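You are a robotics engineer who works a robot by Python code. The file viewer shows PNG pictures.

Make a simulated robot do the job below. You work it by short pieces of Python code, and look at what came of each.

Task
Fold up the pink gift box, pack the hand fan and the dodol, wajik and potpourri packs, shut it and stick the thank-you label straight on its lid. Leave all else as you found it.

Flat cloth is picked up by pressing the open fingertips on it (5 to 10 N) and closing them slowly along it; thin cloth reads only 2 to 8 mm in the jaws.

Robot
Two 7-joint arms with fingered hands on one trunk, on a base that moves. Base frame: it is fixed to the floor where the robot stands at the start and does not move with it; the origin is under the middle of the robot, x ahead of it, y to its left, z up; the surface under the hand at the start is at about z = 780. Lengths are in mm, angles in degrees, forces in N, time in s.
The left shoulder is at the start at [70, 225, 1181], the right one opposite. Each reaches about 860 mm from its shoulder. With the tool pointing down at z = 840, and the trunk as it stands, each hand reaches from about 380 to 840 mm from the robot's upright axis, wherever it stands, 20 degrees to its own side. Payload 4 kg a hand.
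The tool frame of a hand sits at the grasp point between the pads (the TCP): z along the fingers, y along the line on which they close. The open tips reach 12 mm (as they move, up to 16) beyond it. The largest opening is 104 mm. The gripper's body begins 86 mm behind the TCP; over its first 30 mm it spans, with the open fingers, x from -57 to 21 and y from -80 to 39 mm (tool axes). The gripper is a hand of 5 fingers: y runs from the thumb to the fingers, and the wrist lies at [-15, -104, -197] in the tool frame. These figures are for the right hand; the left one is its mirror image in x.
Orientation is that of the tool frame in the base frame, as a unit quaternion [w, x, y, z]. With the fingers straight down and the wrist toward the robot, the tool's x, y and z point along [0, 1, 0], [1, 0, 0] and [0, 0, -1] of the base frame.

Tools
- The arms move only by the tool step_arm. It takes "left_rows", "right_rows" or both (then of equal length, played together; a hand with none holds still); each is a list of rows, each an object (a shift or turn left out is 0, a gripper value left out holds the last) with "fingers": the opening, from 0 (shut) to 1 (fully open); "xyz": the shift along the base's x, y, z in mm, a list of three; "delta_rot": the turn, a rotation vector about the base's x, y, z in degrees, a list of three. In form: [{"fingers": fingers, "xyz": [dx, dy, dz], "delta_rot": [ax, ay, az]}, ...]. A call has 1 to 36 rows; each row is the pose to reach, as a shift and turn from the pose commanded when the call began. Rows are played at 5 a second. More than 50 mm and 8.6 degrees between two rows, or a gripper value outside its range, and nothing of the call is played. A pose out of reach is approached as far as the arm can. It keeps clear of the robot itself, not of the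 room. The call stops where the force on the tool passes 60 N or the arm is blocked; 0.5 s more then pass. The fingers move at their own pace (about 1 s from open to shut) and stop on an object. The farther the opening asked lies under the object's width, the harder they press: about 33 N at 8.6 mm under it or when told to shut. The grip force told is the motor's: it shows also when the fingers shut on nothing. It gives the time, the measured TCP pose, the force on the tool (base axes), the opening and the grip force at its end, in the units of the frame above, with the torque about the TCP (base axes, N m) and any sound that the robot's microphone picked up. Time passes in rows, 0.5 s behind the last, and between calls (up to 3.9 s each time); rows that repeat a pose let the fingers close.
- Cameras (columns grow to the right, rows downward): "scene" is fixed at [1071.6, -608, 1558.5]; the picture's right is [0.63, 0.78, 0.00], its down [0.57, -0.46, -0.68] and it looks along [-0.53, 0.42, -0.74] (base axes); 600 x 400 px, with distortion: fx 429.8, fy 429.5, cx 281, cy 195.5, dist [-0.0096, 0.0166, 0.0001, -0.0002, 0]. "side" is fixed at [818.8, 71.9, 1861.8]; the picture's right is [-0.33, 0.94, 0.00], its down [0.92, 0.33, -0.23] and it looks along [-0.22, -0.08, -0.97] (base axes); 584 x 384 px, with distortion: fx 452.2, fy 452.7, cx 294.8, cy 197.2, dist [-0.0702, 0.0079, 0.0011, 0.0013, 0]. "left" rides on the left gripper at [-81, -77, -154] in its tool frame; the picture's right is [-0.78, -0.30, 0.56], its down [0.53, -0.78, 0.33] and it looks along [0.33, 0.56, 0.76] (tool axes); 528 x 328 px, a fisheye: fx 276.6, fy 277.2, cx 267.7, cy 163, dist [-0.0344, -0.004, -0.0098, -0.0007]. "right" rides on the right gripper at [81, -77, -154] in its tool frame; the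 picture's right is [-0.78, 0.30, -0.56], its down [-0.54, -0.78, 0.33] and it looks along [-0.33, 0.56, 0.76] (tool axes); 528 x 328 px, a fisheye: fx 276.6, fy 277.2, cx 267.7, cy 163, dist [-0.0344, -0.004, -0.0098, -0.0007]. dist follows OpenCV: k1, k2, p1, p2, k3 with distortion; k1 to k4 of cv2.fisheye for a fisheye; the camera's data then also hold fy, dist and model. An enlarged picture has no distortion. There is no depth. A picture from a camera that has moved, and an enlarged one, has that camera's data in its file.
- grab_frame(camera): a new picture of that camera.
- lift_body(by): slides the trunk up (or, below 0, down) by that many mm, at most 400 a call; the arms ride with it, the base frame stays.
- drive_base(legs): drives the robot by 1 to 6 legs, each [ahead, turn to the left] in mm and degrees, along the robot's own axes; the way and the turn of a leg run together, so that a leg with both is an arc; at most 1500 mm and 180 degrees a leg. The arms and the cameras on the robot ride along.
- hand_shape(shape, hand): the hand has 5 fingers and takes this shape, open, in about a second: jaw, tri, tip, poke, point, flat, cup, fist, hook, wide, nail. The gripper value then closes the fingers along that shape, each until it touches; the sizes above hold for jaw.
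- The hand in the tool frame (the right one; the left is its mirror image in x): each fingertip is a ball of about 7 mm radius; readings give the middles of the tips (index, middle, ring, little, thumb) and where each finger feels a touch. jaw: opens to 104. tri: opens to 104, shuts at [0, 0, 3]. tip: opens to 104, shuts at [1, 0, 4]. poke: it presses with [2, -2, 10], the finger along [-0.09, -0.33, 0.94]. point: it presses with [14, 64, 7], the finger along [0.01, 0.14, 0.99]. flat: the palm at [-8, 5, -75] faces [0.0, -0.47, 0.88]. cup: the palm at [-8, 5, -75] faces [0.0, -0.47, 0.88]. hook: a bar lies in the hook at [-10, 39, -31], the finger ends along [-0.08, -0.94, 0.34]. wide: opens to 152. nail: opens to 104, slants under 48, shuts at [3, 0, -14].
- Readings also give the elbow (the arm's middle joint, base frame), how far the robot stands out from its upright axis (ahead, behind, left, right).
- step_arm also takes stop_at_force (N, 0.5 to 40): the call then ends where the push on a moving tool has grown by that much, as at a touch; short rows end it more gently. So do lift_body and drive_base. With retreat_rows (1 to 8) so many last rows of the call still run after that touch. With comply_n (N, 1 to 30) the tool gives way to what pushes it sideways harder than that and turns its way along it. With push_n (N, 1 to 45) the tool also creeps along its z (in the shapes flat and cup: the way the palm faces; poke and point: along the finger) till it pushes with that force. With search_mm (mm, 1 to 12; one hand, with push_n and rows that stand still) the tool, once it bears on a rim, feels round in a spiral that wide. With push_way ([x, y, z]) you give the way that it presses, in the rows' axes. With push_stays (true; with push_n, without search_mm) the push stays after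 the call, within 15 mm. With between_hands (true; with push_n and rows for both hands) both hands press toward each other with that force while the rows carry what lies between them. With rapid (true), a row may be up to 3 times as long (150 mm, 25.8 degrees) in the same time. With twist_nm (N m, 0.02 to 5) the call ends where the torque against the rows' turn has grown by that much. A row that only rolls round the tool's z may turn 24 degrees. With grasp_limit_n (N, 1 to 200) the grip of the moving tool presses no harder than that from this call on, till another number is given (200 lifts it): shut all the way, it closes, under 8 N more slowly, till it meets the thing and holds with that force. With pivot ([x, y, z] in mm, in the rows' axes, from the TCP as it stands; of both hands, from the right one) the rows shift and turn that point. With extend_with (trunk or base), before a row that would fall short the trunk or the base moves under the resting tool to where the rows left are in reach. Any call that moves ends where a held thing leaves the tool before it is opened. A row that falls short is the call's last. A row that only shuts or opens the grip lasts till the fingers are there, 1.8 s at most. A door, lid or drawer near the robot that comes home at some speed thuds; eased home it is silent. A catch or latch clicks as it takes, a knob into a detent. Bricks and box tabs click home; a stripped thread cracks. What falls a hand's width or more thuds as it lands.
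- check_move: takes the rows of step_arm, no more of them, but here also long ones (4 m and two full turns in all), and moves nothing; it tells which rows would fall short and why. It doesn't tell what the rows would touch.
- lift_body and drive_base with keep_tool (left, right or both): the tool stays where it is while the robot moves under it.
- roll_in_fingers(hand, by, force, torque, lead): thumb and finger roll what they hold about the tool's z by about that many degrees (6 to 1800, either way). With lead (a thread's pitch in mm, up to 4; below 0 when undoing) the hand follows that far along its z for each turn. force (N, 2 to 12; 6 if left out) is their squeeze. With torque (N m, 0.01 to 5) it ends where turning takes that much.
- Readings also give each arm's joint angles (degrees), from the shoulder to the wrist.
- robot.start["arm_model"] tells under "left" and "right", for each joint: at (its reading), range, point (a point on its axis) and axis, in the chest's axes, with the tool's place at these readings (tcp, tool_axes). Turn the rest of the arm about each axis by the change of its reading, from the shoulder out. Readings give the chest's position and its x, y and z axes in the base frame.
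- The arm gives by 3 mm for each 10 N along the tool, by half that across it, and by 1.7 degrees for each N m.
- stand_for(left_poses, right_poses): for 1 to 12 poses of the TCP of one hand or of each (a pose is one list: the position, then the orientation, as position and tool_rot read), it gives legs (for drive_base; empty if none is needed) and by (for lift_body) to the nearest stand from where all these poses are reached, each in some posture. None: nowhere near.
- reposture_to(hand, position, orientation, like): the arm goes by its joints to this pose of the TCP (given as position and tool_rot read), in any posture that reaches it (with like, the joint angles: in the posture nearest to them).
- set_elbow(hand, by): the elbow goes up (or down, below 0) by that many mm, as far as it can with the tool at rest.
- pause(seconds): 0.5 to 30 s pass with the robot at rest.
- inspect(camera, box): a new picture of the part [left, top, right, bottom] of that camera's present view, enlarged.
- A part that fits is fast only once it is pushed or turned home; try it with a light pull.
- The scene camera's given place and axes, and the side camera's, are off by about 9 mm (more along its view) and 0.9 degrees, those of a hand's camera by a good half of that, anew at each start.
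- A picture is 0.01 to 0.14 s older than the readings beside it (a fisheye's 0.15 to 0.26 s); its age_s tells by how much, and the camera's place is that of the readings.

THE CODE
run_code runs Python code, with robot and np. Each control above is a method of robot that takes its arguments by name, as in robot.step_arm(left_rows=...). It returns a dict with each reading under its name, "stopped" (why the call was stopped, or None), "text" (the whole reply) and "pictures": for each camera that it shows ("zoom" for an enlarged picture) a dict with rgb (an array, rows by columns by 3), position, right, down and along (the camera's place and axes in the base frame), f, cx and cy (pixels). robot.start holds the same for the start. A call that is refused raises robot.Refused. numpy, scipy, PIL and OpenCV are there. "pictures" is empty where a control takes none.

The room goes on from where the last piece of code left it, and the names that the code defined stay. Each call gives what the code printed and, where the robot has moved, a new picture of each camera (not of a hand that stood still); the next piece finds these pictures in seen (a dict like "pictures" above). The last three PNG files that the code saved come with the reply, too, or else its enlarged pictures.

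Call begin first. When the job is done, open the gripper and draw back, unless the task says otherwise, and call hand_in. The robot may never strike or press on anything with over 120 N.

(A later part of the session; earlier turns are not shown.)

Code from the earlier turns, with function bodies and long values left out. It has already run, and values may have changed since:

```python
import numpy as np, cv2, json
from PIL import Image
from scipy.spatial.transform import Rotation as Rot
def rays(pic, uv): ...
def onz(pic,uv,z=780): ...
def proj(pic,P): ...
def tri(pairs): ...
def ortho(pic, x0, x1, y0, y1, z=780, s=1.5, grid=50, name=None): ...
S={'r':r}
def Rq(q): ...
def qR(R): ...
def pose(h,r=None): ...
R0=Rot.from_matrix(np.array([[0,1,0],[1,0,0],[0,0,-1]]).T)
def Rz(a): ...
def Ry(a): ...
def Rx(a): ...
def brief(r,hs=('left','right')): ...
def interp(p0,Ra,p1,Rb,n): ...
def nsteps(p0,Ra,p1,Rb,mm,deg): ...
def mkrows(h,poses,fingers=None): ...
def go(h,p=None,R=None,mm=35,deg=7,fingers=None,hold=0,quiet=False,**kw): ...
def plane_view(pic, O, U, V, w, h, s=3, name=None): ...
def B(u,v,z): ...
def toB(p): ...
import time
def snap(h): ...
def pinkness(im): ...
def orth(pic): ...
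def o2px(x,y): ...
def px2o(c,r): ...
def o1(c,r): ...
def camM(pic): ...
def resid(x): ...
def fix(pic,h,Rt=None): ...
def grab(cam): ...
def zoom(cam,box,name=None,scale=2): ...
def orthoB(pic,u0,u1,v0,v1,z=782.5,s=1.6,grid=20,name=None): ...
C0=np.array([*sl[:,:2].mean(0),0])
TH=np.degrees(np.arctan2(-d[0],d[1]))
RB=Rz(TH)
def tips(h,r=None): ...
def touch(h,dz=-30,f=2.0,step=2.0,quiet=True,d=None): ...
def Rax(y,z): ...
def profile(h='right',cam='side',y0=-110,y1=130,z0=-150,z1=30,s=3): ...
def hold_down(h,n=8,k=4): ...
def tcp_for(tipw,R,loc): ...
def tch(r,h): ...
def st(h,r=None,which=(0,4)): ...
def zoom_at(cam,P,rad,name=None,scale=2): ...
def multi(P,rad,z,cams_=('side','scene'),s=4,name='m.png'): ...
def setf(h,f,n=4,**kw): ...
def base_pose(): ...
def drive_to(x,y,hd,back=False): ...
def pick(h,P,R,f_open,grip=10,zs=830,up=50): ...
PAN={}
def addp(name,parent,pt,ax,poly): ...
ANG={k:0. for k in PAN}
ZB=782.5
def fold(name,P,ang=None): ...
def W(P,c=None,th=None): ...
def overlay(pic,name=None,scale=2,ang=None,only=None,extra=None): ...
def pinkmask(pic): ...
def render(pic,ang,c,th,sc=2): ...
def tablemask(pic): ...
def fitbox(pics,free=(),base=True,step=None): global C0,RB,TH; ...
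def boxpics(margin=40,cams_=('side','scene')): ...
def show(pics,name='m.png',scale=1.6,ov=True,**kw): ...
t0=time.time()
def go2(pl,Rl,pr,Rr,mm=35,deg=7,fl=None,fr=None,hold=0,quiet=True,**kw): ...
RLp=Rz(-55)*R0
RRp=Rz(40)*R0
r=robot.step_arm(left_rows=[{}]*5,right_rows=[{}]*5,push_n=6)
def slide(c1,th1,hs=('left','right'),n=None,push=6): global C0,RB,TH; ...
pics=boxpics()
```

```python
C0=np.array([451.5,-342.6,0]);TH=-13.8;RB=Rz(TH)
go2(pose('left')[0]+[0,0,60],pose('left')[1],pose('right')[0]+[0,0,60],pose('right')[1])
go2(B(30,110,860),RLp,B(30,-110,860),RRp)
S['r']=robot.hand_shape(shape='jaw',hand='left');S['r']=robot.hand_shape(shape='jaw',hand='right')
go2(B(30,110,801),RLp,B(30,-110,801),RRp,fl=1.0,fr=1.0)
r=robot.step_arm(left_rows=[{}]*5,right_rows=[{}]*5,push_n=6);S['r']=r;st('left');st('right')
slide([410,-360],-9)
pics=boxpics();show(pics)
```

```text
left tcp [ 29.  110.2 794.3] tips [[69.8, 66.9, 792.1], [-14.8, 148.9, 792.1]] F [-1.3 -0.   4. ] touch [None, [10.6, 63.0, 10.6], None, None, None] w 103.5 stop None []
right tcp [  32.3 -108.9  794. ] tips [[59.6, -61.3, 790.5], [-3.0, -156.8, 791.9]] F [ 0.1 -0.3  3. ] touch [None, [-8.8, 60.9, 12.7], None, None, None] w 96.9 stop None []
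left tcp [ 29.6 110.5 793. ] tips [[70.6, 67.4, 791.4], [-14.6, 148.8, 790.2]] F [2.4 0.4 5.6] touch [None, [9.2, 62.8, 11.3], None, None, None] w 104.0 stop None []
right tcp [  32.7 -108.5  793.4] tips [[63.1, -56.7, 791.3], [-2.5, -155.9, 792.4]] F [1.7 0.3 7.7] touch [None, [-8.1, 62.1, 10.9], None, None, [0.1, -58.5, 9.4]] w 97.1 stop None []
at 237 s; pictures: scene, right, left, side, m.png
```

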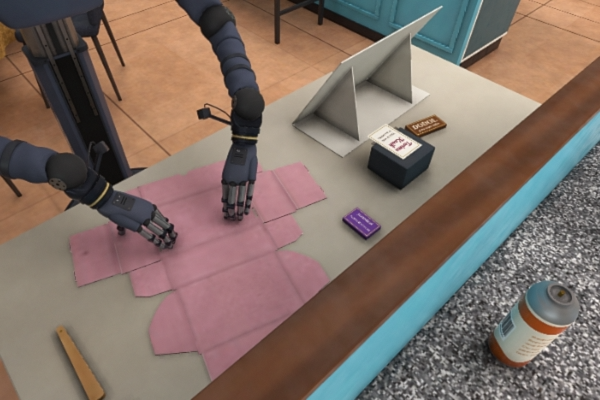

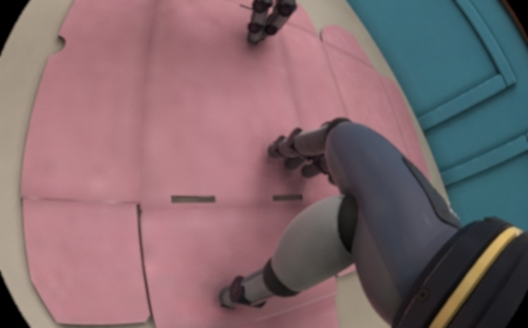

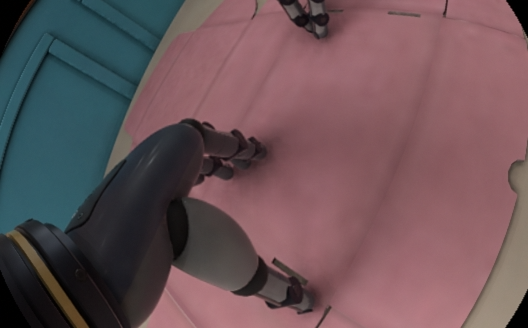

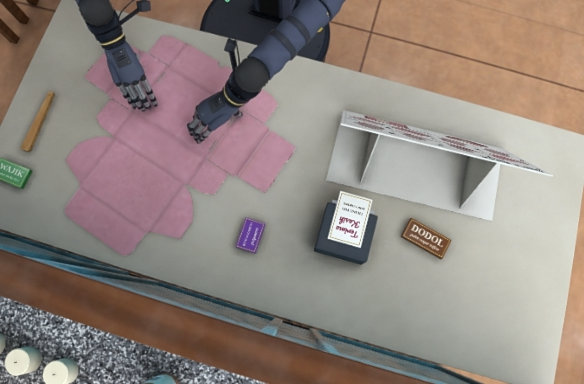

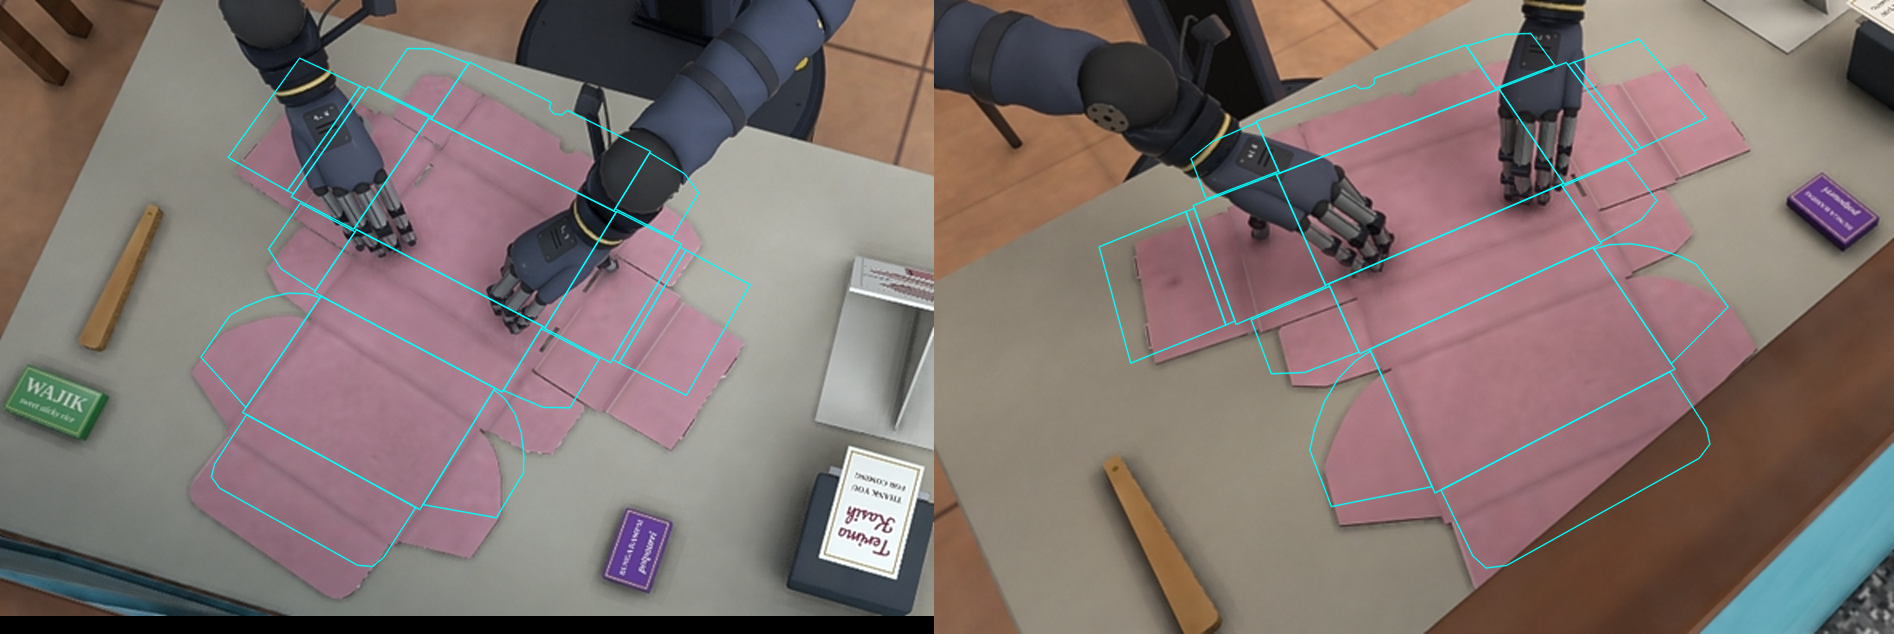

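```python
C0=np.array([451.5,-342.6,0]);TH=-13.8;RB=Rz(TH)
go2(pose('left')[0]+[0,0,50],pose('left')[1],pose('right')[0]+[0,0,50],pose('right')[1])
RLp=Rz(-40)*R0;RRp=Rz(20)*R0
go2(B(-20,150,850),RLp,B(-20,-150,850),RRp)
S['r']=robot.hand_shape(shape='flat',hand='left');S['r']=robot.hand_shape(shape='flat',hand='right')
mL=np.array(S['r']['left_fingertips'][1]);mR=np.array(S['r']['right_fingertips'][1]);print(mL,mR)
go2(tcp_for(B(50,100,800),RLp,mL),RLp,tcp_for(B(50,-100,800),RRp,mR),RRp)
r=robot.step_arm(left_rows=[{}]*6,right_rows=[{}]*6,push_n=5,push_way=[0,0,-1]);S['r']=r;st('left',which=(0,1,2));st('right',which=(0,1,2))
slide([420,-355],-10,push=5)
pics=boxpics();show(pics)
```

```text
[ 11.3 106.6 -18.8] [-10.1 101.1 -13.8]
left tcp [-50.4 137.8 766.9] tips [[28.1, 85.1, 788.5], [50.3, 101.0, 789.0], [51.0, 123.6, 791.8]] F [-0.5  0.2  1.9] touch [[-12.6, 94.4, -14.5], [11.0, 107.0, -15.1], None, None, None] w 0.0 stop None []
right tcp [ -40.6 -147.5  776. ] tips [[30.7, -87.8, 797.5], [54.2, -97.8, 795.7], [58.4, -122.2, 800.4]] F [-0.3  0.4 -0.1] touch None w 0.0 stop None []
left tcp [-50.7 139.2 766.4] tips [[29.5, 87.3, 790.4], [-18.3, 77.8, 813.6]] F [0.9 1.1 4. ] touch [None, [11.7, 107.2, -15.9], None, None, None] w 0.0 stop None []
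right tcp [ -41.2 -148.2  768.5] tips [[29.8, -88.2, 790.2], [-17.6, -83.4, 816.3]] F [-0.1 -0.5  0.2] touch [None, [-10.9, 106.5, -13.5], None, None, None] w 0.0 stop None []
at 246 s; pictures: scene, right, left, side, m.png
```

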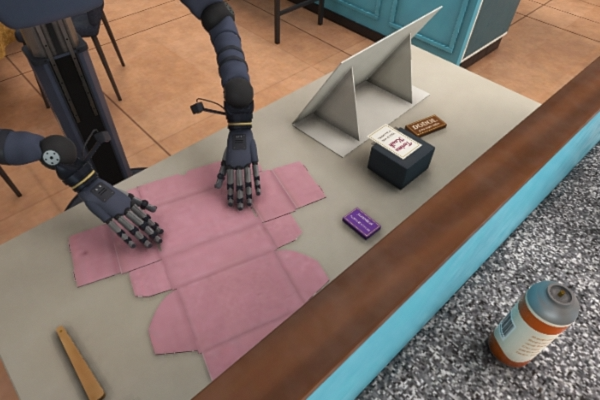

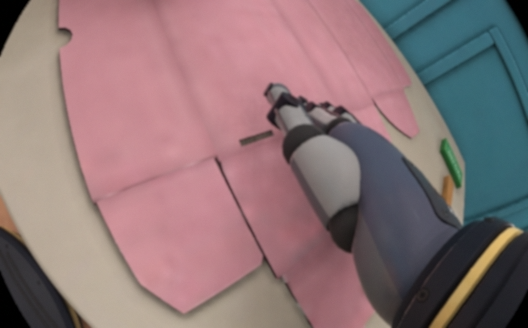

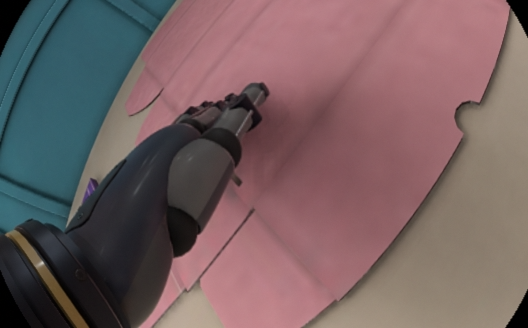

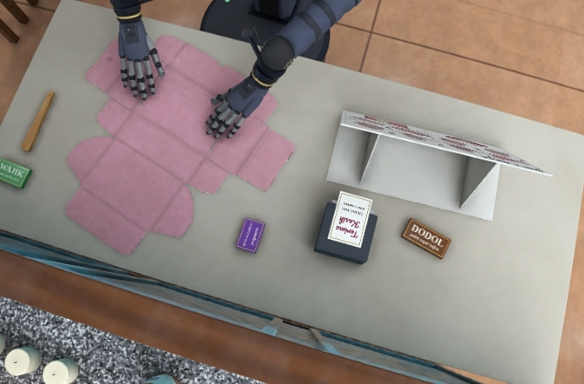

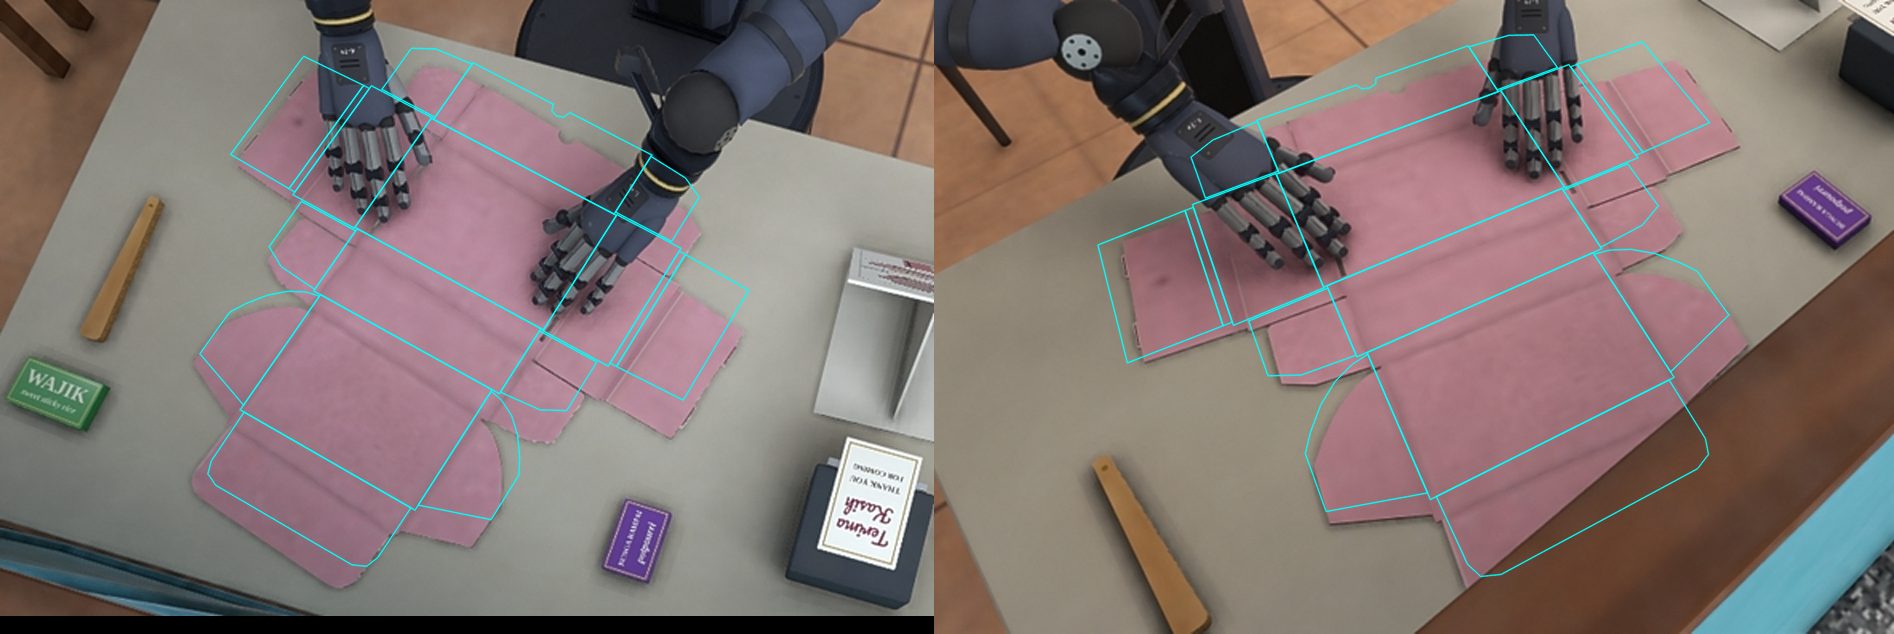

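```python
C0=np.array([451.5,-342.6,0]);TH=-13.8;RB=Rz(TH)
fitbox(pics)
for i in range(2):
    r=robot.step_arm(left_rows=[{}]*8,right_rows=[{}]*8,push_n=8,push_way=[0,0,-1]);S['r']=r;st('left',which=(0,1,2));st('right',which=(0,1,2))
for i in range(3):
    rows=[{'xyz':[-3.*k,0,0]} for k in(1,2,3)]
    r=robot.step_arm(left_rows=rows,right_rows=rows);S['r']=r;st('left',which=(0,1,2));st('right',which=(0,1,2))
pics=boxpics();fitbox(pics);show(pics)
```

```text
C0 [ 447.5 -344.6] TH -13.4 {}
left tcp [-82.6 119.1 763.4] tips [[0.5, 71.9, 791.0], [19.6, 87.6, 786.5], [19.1, 111.9, 790.1]] F [0.7 1.  7.6] touch [None, [10.3, 107.1, -16.0], None, None, None] w 0.0 stop None []
right tcp [ -55.7 -166.4  763.3] tips [[12.7, -99.1, 792.0], [35.8, -110.1, 788.8], [41.9, -134.3, 790.6]] F [-2.2 -1.   7.4] touch [None, [-11.0, 108.2, -17.8], None, None, None] w 0.0 stop None []
left tcp [-81.9 118.3 763.7] tips [[0.9, 70.9, 791.9], [19.5, 87.7, 786.9], [19.6, 110.8, 791.2]] F [1.2 0.3 8.8] touch [None, [11.2, 106.1, -15.0], None, None, None] w 0.0 stop None []
right tcp [ -55.  -166.1  763.9] tips [[13.1, -98.9, 793.3], [35.6, -110.6, 789.3], [42.4, -134.0, 791.9]] F [-0.7 -1.1  8.1] touch [None, [-10.9, 107.3, -15.7], None, None, None] w 0.0 stop None []
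left tcp [-90.  114.9 765.1] tips [[-6.9, 67.9, 793.0], [11.6, 84.8, 787.8], [11.6, 107.9, 792.1]] F [2.  0.4 7.7] touch [None, [11.0, 106.2, -14.6], None, None, None] w 0.0 stop None []
right tcp [ -62.  -168.5  763.2] tips [[6.6, -101.6, 792.2], [29.3, -113.8, 786.4], [35.7, -136.9, 790.8]] F [ 1.5 -0.8  7.5] touch [None, [-11.9, 106.7, -15.7], None, None, None] w 0.0 stop None []
left tcp [-98.3 112.5 765.4] tips [[-15.2, 65.6, 793.4], [3.0, 82.2, 787.5], [3.4, 105.6, 792.4]] F [1.8 1.7 8.9] touch [None, [10.3, 105.5, -15.3], None, None, None] w 0.0 stop None []
right tcp [ -70.5 -170.4  763.2] tips [[-1.9, -103.6, 792.5], [19.0, -114.9, 787.1], [27.1, -139.0, 791.2]] F [ 2.5 -1.3  8.7] touch [None, [-9.1, 107.0, -16.7], None, None, None] w 0.0 stop None []
left tcp [-105.7  110.6  764. ] tips [[-22.5, 63.6, 792.0], [-4.6, 80.5, 787.4], [-4.0, 103.6, 791.2]] F [3.5 0.4 7.8] touch [None, [11.0, 106.0, -14.4], None, None, None] w 0.0 stop None []
right tcp [ -79.5 -171.8  763.7] tips [[-11.0, -105.0, 793.2], [11.3, -118.1, 787.8], [18.1, -140.4, 791.9]] F [ 1.9 -0.1  9. ] touch [None, [-11.4, 105.8, -15.2], None, None, None] w 0.0 stop None []
C0 [ 444.3 -344.8] TH -13.4 {}
at 254 s; pictures: scene, right, left, side, m.png
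```

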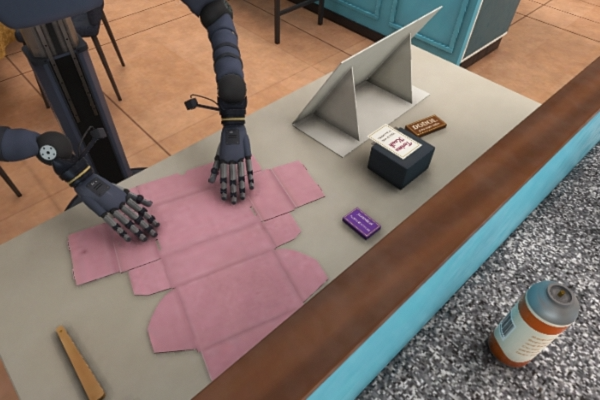

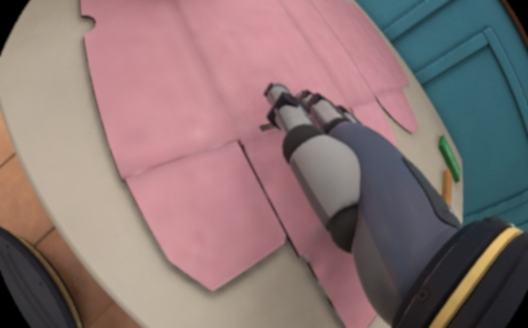

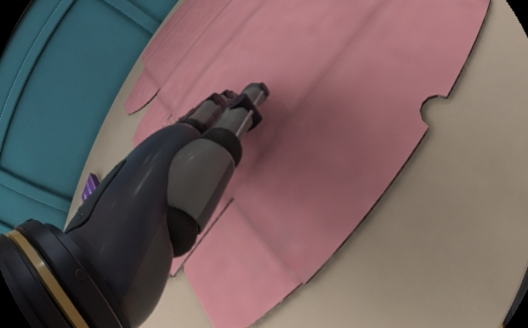

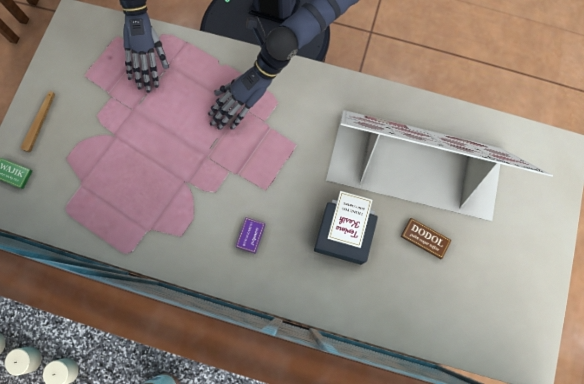

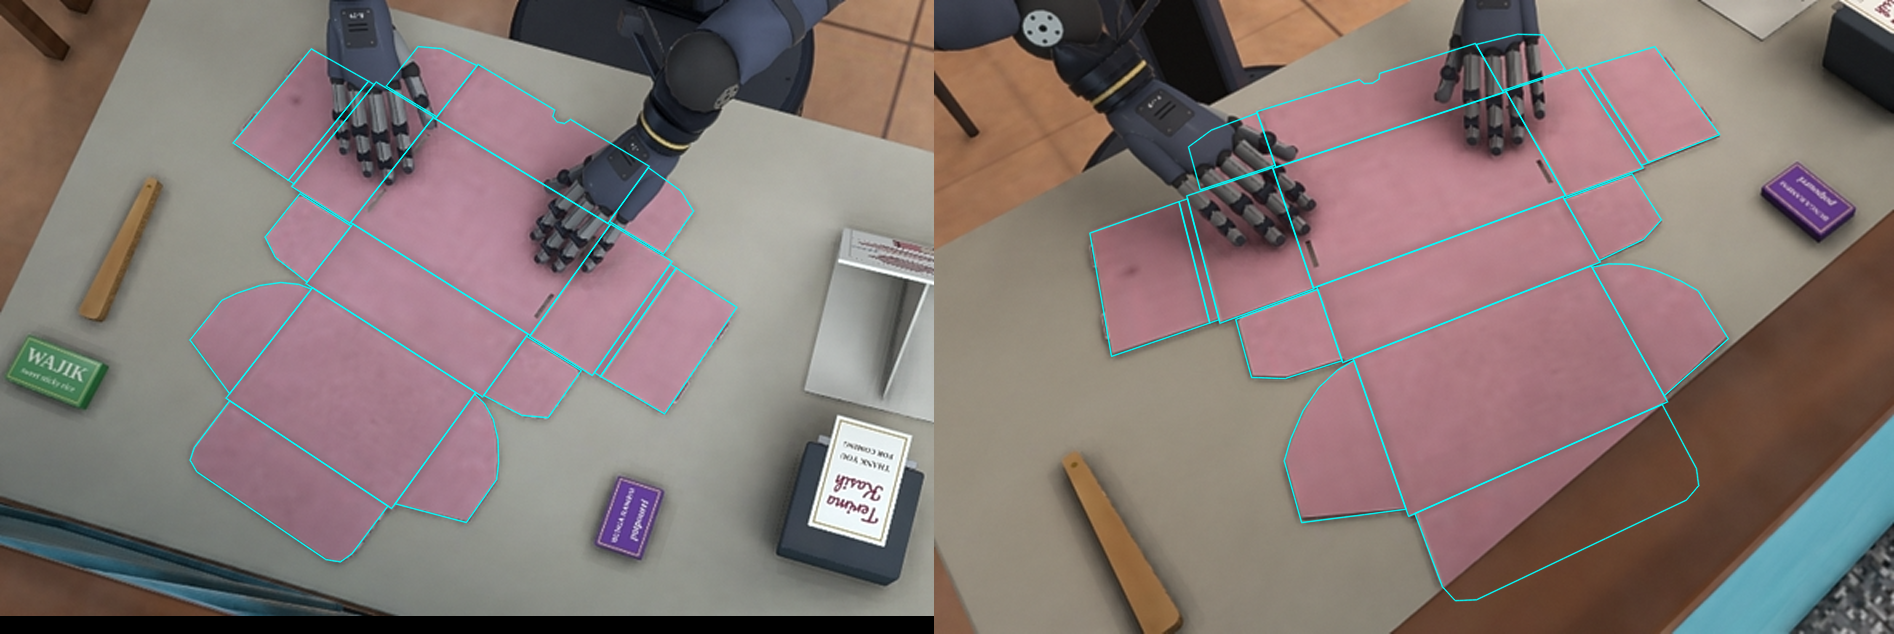

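```python
go2(pose('left')[0]+[0,0,70],pose('left')[1],pose('right')[0]+[0,0,70],pose('right')[1])
RLn=RB*Ry(8)*R0;RRn=RB*Ry(8)*R0
go2(B(60,245,860),RLn,B(60,-245,860),RRn)
S['r']=robot.hand_shape(shape='nail',hand='left');S['r']=robot.hand_shape(shape='nail',hand='right')
r=robot.step_arm(left_rows=[{'fingers':0.44}]*7,right_rows=[{'fingers':0.44}]*7);S['r']=r
iL=np.array(r['left_fingertips'][0]);iR=np.array(r['right_fingertips'][0]);print(r['left_fingertips'],r['right_fingertips'])
go2(tcp_for(B(88,245,797),RLn,iL),RLn,tcp_for(B(88,-245,797),RRn,iR),RRn,quiet=False)
for h in('left','right'):
    touch(h,-14,1.5,1.0);st(h)
a=zoom('left',[200,130,340,270]);b=zoom('right',[200,130,340,270]);show([a,b],ov=False,scale=1.5)
```

```text
[[-0.7, 30.4, -13.7], [8.8, -4.0, -46.6], [24.9, -7.5, -54.6], [37.5, -8.0, -62.6], [-0.9, -30.1, -15.3]] [[1.1, 29.7, -13.8], [-8.5, -3.4, -46.5], [-24.8, -7.2, -54.9], [-35.7, -8.1, -60.8], [1.2, -30.1, -13.5]]
t 263.8 stopped=None
 left p=[555.9, -116.4, 785.5] q=[-0.053, 0.782, 0.62, -0.044] F=[0.0, -1.2, -0.2] M=[0.02, -0.04, 0.08] w=45.6 gf=0.1
   j=[57.0, 12.0, -31.7, 18.5, 44.8, -45.0, -20.7] el=[196.3, -104.1, 1103.8]
 right p=[441.7, -599.9, 784.7] q=[-0.053, 0.784, 0.617, -0.044] F=[0.6, -0.2, 0.0] M=[0.03, 0.02, 0.01] w=44.1 gf=0.0
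   j=[40.9, 30.5, -58.9, 76.0, 25.5, -64.3, 57.7] el=[107.4, -767.4, 1053.4]
  * left joints allow a turn about the tool's z of: [0.0, -50.0]
  * right joints allow a turn about the tool's z of: [80.0, -90.0]
left tcp [ 55.2 245.5 778.3] tips [[87.2, 244.8, 787.5], [27.6, 244.2, 797.7]] F [0.  1.1 0. ] touch None w 45.6 stop None []
right tcp [  58.4 -247.1  777.6] tips [[89.7, -246.1, 787.1], [30.5, -245.8, 795.2]] F [-0.2  0.7  0.3] touch [[5.0, 26.1, -6.3], None, None, None, None] w 43.8 stop stopped in row 10 (right hand): the force on the tool changed by as much as was asked; the commanded pose now lies on the row's line, as far along as the tool got []
at 269 s; pictures: scene, right, left, side, m.png
```

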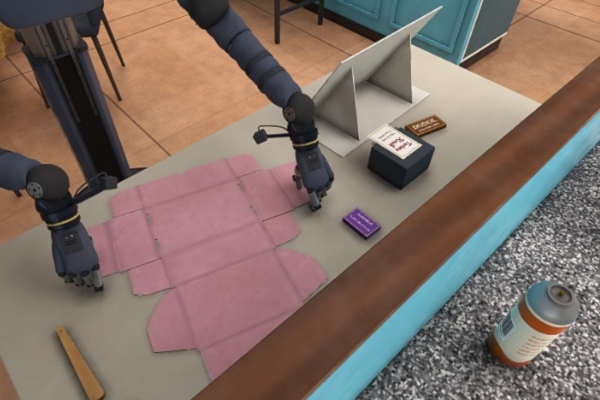

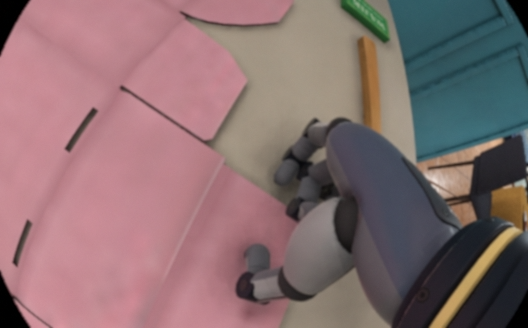

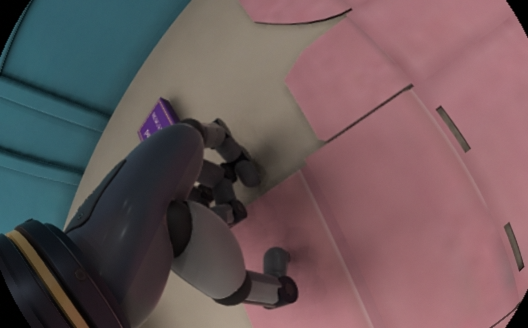

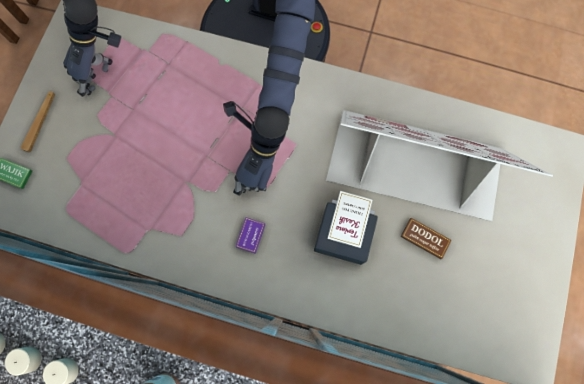

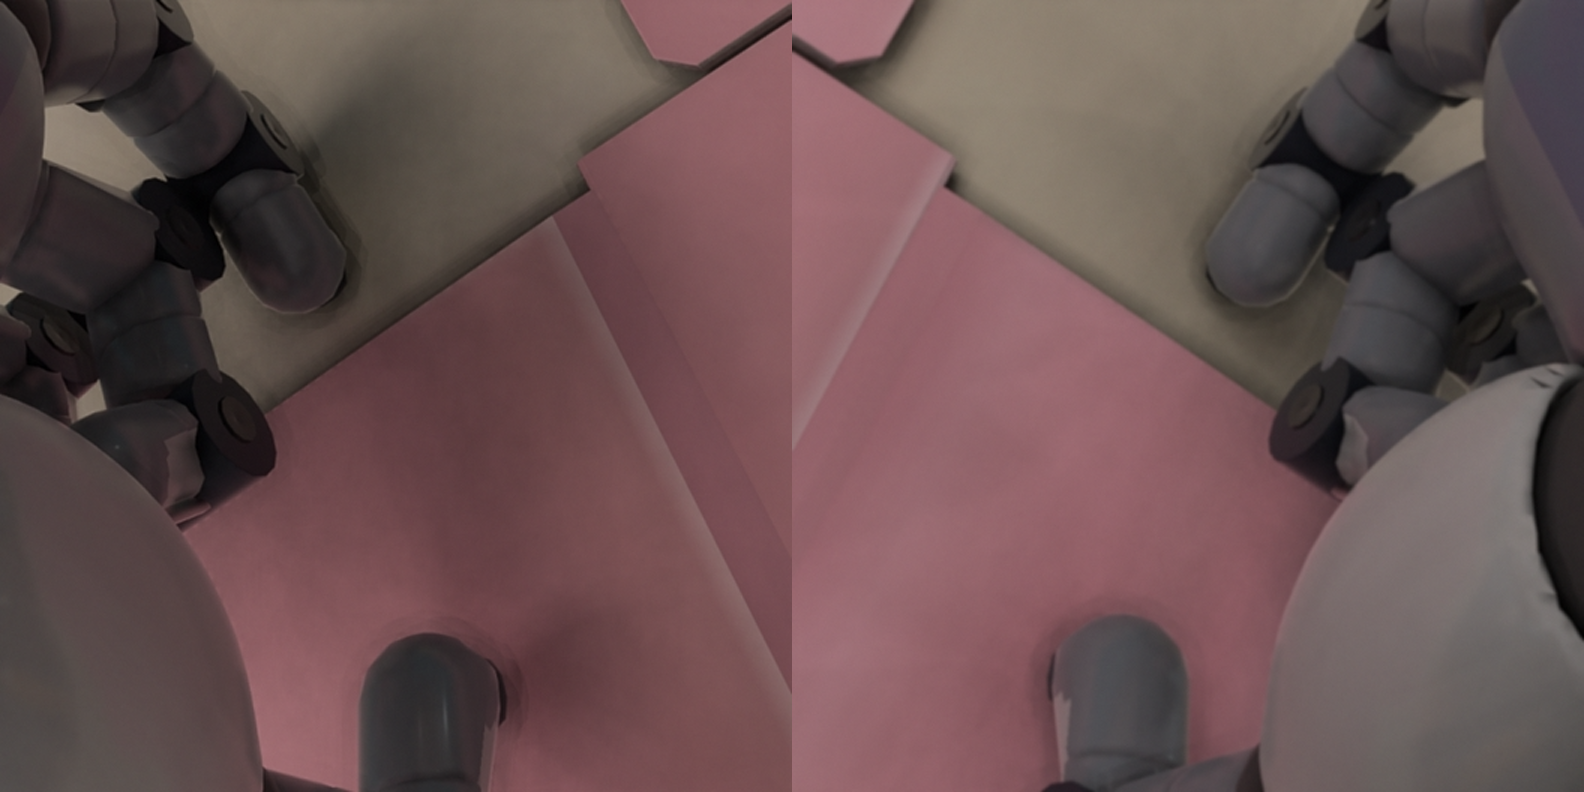

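```python
print(S['r']['chest position'])
d=RB.apply([-1,0,0])
rows=[{'xyz':list(map(float,d*2*k))} for k in range(1,8)]
r=robot.step_arm(left_rows=rows,right_rows=rows,push_n=2,push_way=[0,0,-1]);S['r']=r;st('left');st('right')
C0=C0+d*3
slide([395,-347],-7.5,push=2)
pics=boxpics();show(pics)
```

```text
[-158.1, -388.5, 1268.7]
left tcp [ 53.6 245.7 776.9] tips [[85.6, 245.0, 786.2], [25.9, 244.5, 796.3]] F [ 0.5 -0.2  1. ] touch [[-5.1, 26.4, -6.0], None, None, None, None] w 45.7 stop None []
right tcp [  53.3 -246.6  777.3] tips [[86.1, -245.8, 787.1], [25.3, -245.4, 794.8]] F [ 1.2 -0.1  2. ] touch [[4.3, 27.6, -5.6], None, None, None, None] w 45.2 stop None []
left tcp [126.9 247.5 777.1] tips [[158.7, 243.6, 786.4], [99.3, 249.2, 796.5]] F [-1.1 -0.6  3.6] touch [[-4.6, 26.9, -5.5], None, None, None, None] w 45.7 stop None []
right tcp [  71.8 -244.5  777.6] tips [[104.2, -246.7, 787.3], [44.1, -241.0, 795.1]] F [ 0.6 -0.4  2.1] touch [[4.2, 27.1, -6.4], None, None, None, None] w 43.9 stop None []
at 271 s; pictures: scene, right, side, m.png
```

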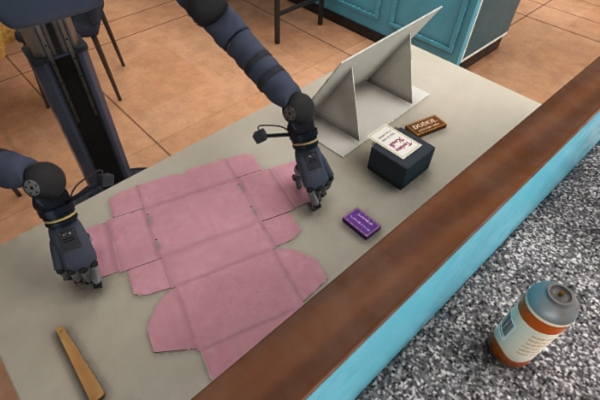

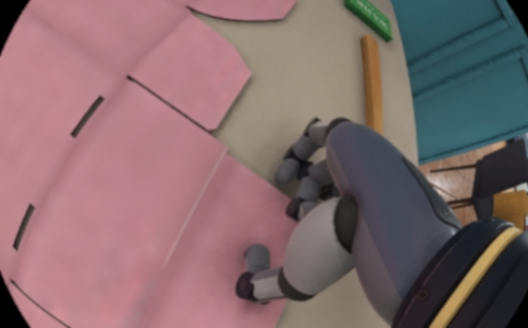

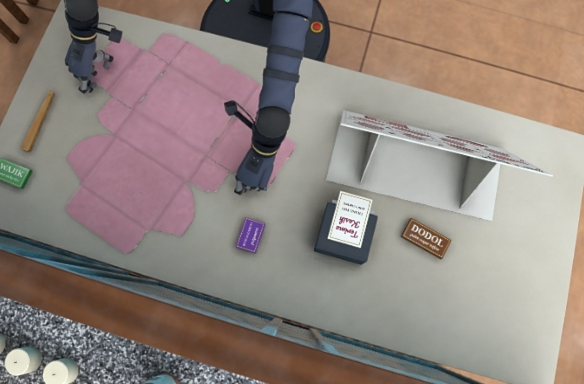

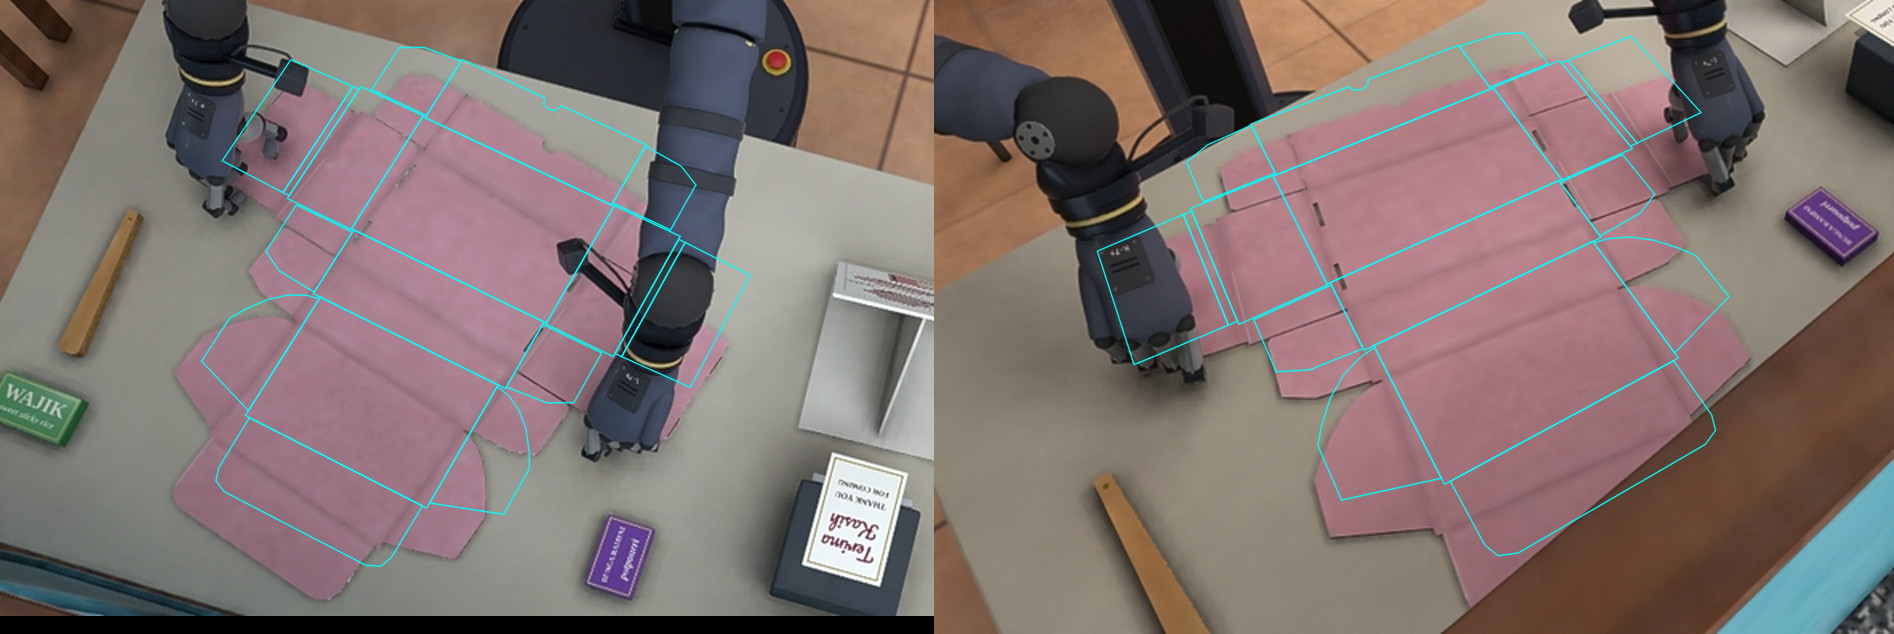

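```python
print(S['r']['text'])
C0=np.array([444.3,-344.8,0]);TH=-13.4;RB=Rz(TH)
```

```text
t: 270.6
left_position: [553.1, -118.2, 777.1]
left_tool_rot: [-0.057, 0.781, 0.62, -0.042]
left_wrist_force: [-1.2, -0.4, 3.6]
left_moment: [-0.02, -0.07, 0.0]
left_grip_width: 45.7
left_gripper_force: 0.0
left_shape: nail
left_fingertips: [[-0.7, 30.4, -13.7], [8.8, -4.0, -46.6], [24.9, -7.5, -54.6], [37.5, -8.0, -62.6], [-0.9, -30.1, -15.3]]
left_touch: [[-4.6, 26.9, -5.5], -, -, -, -]
left_joint angles: [63.2, 7.3, -32.5, 1.1, 51.4, -37.9, -30.7]
left_elbow: [212.1, -133.8, 1135.1]
left hand out of reach, approached as far as the arm can: row 1 (row 1: joint 4 at its end (1 is at the shoulder); short by 13.0 mm and 1.0 degrees)
right_position: [434.3, -598.8, 777.6]
right_tool_rot: [-0.055, 0.777, 0.626, -0.042]
right_wrist_force: [0.5, -0.5, 2.1]
right_moment: [-0.02, -0.07, 0.01]
right_grip_width: 43.9
right_gripper_force: 0.0
right_shape: nail
right_fingertips: [[0.6, 30.8, -14.1], [-8.5, -3.4, -46.5], [-24.8, -7.2, -54.9], [-35.7, -8.1, -60.8], [1.2, -30.1, -13.5]]
right_touch: [[4.2, 27.1, -6.4], -, -, -, -]
right_joint angles: [39.6, 30.9, -58.9, 76.6, 25.1, -62.7, 57.2]
right_elbow: [107.3, -768.5, 1051.7]
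left joints allow a turn about the tool's z of: [0.0, 0.0]
right joints allow a turn about the tool's z of: [80.0, -90.0]
trunk travel left (down, up): [-764.0, 176.0]
robot x, y, heading: [-154.3, -386.1, -0.4]
stands out: [782.0, 270.0, 353.0, 461.0]
chest position: [-158.8, -388.9, 1269.2]
chest axes: [[1.0, -0.0028, 0.0006], [0.0028, 1.0, 0.0003], [-0.0006, -0.0003, 1.0]]
at 271 s; pictures: none, as the robot has not moved
```

```python
def flags(r): return [l for l in r['text'].split('\n') if any(k in l for k in('sound','heard','click','thud','out of reach','short','crack','slid','left the'))]
def st(h,r=None,which=(0,4)):
    r=r or S['r']; t=tips(h,r)
    print('%s tcp %s tips %s F %s touch %s w %.1f'%(h,toB(pose(h,r)[0]),[list(map(float,toB(t[i]))) for i in which],np.round(RB.inv().apply(r[h+'_wrist_force']),1),tch(r,h),r[h+'_grip_width']),(r['stopped'] or '')[:60],flags(r) or '')
r=robot.lift_body(by=50);S['r']=r
r=robot.lift_body(by=-60,keep_tool='both',stop_at_force=6);brief(r)
r=robot.drive_base(legs=[[40,0]],keep_tool='both');brief(r);print(r['chest position'])
```

```text
t 272.5 stopped=None
 left p=[554.5, -117.0, 826.0] q=[-0.058, 0.781, 0.62, -0.041] F=[0.5, -0.1, -0.3] M=[0.03, -0.03, 0.05] w=45.7 gf=0.0
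   j=[62.9, 7.6, -33.0, 2.3, 51.0, -38.4, -29.7] el=[213.6, -132.2, 1182.2]
 right p=[434.4, -598.1, 825.7] q=[-0.056, 0.777, 0.626, -0.044] F=[0.4, -0.6, 0.4] M=[-0.03, 0.03, -0.02] w=43.4 gf=0.0
   j=[39.9, 31.1, -59.1, 76.8, 25.5, -63.1, 57.3] el=[105.6, -771.2, 1099.7]
  * left hand out of reach, approached as far as the arm can: row 1
t 273.1 stopped=None
 left p=[555.5, -116.0, 822.7] q=[-0.058, 0.782, 0.619, -0.041] F=[-0.3, 0.5, -1.3] M=[0.0, -0.02, -0.01] w=45.7 gf=0.0
   j=[62.7, 7.6, -32.9, 2.3, 51.1, -38.3, -29.8] el=[212.5, -131.4, 1179.8]
 right p=[434.5, -598.3, 825.3] q=[-0.056, 0.777, 0.625, -0.044] F=[-0.6, -0.4, -0.4] M=[0.01, 0.02, 0.0] w=43.4 gf=0.1
   j=[39.7, 31.2, -59.1, 77.1, 25.4, -63.1, 57.4] el=[103.9, -770.9, 1100.1]
  * cut short: leg 1
[-156.8, -388.3, 1316.1]
at 273 s; pictures: scene, right, left, side
```

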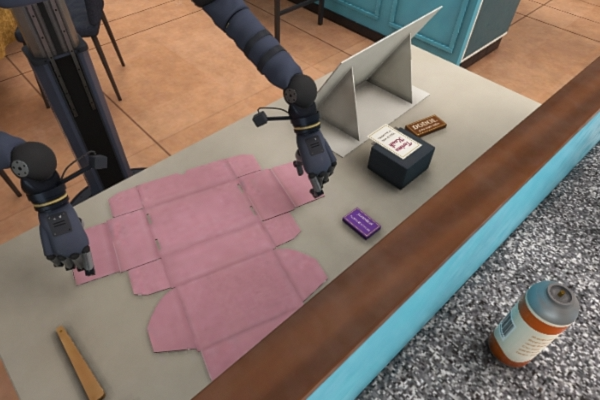

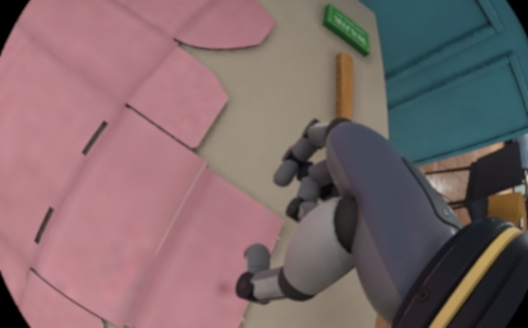

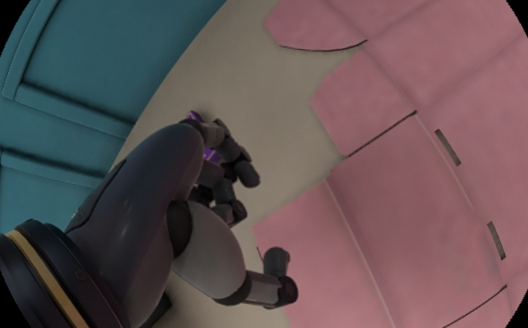

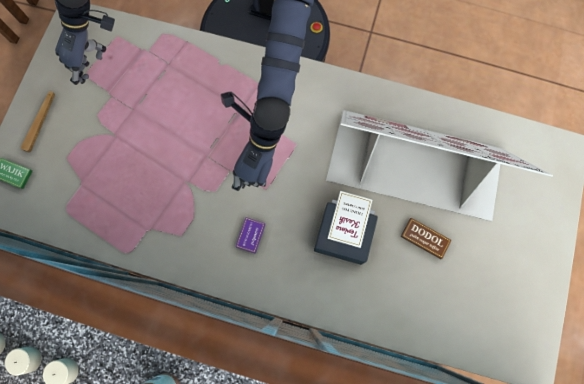

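```python
r=go('left',[470,-150,930],RLn)
if r['left_joint angles'][3]<30:
    r=robot.reposture_to(hand='left',position=[470,-150,930],orientation=qR(RLn),like=[35,30,-35,90,25,-70,25]);brief(r,('left',))
go('right',[420,-598,930],quiet=True)
r=robot.lift_body(by=-70);S['r']=r
r=robot.drive_base(legs=[[50,0]]);brief(r);print(r['chest position'])
```

```text
t 275.2 stopped=None
 left p=[469.6, -150.6, 928.2] q=[-0.057, 0.781, 0.621, -0.042] F=[0.1, 0.5, 0.1] M=[-0.01, -0.01, 0.01] w=45.7 gf=0.1
   j=[39.0, 29.8, -34.4, 79.5, 37.7, -71.5, 10.8] el=[110.0, -9.5, 1100.3]
  * left joints allow a turn about the tool's z of: [70.0, -120.0]
t 279.4 stopped=None
 left p=[521.1, -152.3, 859.1] q=[-0.058, 0.781, 0.62, -0.043] F=[0.3, -0.3, -0.2] M=[-0.02, 0.02, 0.0] w=45.7 gf=0.1
   j=[39.1, 29.8, -34.9, 78.9, 37.9, -71.0, 10.8] el=[160.8, -8.7, 1031.9]
 right p=[471.0, -598.4, 860.4] q=[-0.057, 0.777, 0.625, -0.043] F=[0.8, 0.1, 0.4] M=[0.0, 0.04, -0.03] w=43.6 gf=0.0
   j=[44.0, 37.4, -55.7, 94.0, 31.1, -78.1, 58.3] el=[159.1, -803.6, 1061.5]
[-103.7, -388.0, 1249.3]
at 279 s; pictures: scene, right, left, side
```

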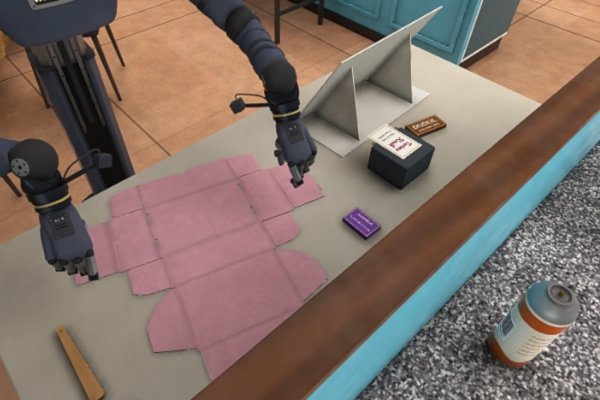

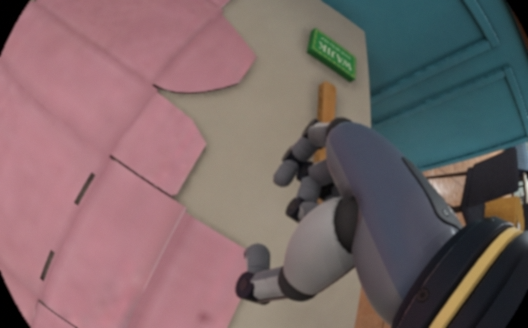

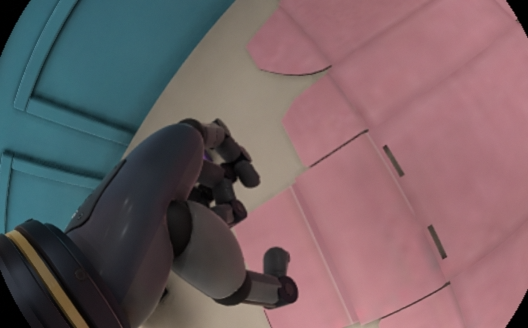

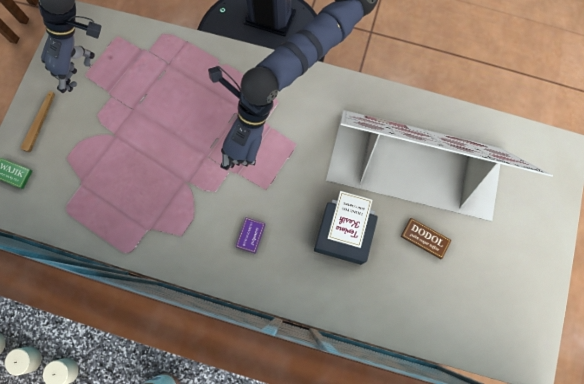

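```python
go2(tcp_for(B(86,245,797),RLn,iL),RLn,tcp_for(B(86,-245,797),RRn,iR),RRn,quiet=False)
for h in('left','right'):
    touch(h,-14,1.5,1.0);st(h)
rows=[{'xyz':list(map(float,d*2*k))} for k in range(1,7)]
r=robot.step_arm(left_rows=rows,right_rows=rows,push_n=2,push_way=[0,0,-1]);S['r']=r;st('left');st('right')
C0=C0+d*3
slide([395,-347],-7.5,push=2)
pics=boxpics();show(pics)
```

```text
t 281.0 stopped=None
 left p=[554.6, -114.7, 785.7] q=[-0.053, 0.784, 0.617, -0.044] F=[0.3, 0.3, 0.1] M=[-0.01, 0.01, -0.01] w=45.7 gf=0.0
   j=[41.7, 25.1, -34.9, 56.0, 41.5, -56.6, -2.9] el=[178.0, -34.9, 1033.8]
 right p=[438.4, -593.8, 790.1] q=[-0.056, 0.781, 0.62, -0.044] F=[0.0, -0.3, 0.2] M=[0.0, 0.0, 0.01] w=43.6 gf=0.0
   j=[35.9, 36.9, -57.8, 92.7, 23.7, -71.6, 63.0] el=[135.0, -799.5, 1033.9]
  * left joints allow a turn about the tool's z of: [40.0, -90.0]
  * right joints allow a turn about the tool's z of: [120.0, -140.0]
left tcp [ 53.3 246.2 776.7] tips [[85.3, 245.3, 786.1], [25.6, 245.5, 796.0]] F [0.  0.4 1.7] touch [[-5.0, 26.9, -6.1], None, None, None, None] w 45.4 stopped in row 12 (left hand): the force on the tool changed 
right tcp [  53.3 -243.3  776.9] tips [[84.8, -242.2, 787.2], [25.4, -242.2, 794.5]] F [0.2 1.1 0.3] touch None w 45.1 stopped in row 14 (right hand): the force on the tool change 
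left tcp [ 42.5 246.1 777. ] tips [[75.4, 245.1, 786.2], [14.8, 245.3, 796.3]] F [1.3 0.7 2.3] touch [[-4.1, 26.8, -7.0], None, None, None, None] w 46.7  
right tcp [  41.5 -242.9  777.9] tips [[72.9, -241.9, 788.5], [13.5, -241.8, 795.3]] F [1.3 0.  3.5] touch [[3.9, 25.8, -5.1], None, None, None, None] w 44.2  
left tcp [ 45.3 245.9 777.5] tips [[76.8, 245.1, 787.5], [17.4, 245.3, 796.6]] F [ 0.5 -0.3  2.4] touch [[-4.3, 26.4, -6.2], None, None, None, None] w 45.4  
right tcp [  44.7 -243.7  777.1] tips [[76.1, -242.7, 787.7], [16.7, -242.6, 794.5]] F [ 0.9 -0.7  2.6] touch [[3.8, 27.1, -5.9], None, None, None, None] w 43.9
at 290 s; pictures: scene, right, left, side, m.png
```

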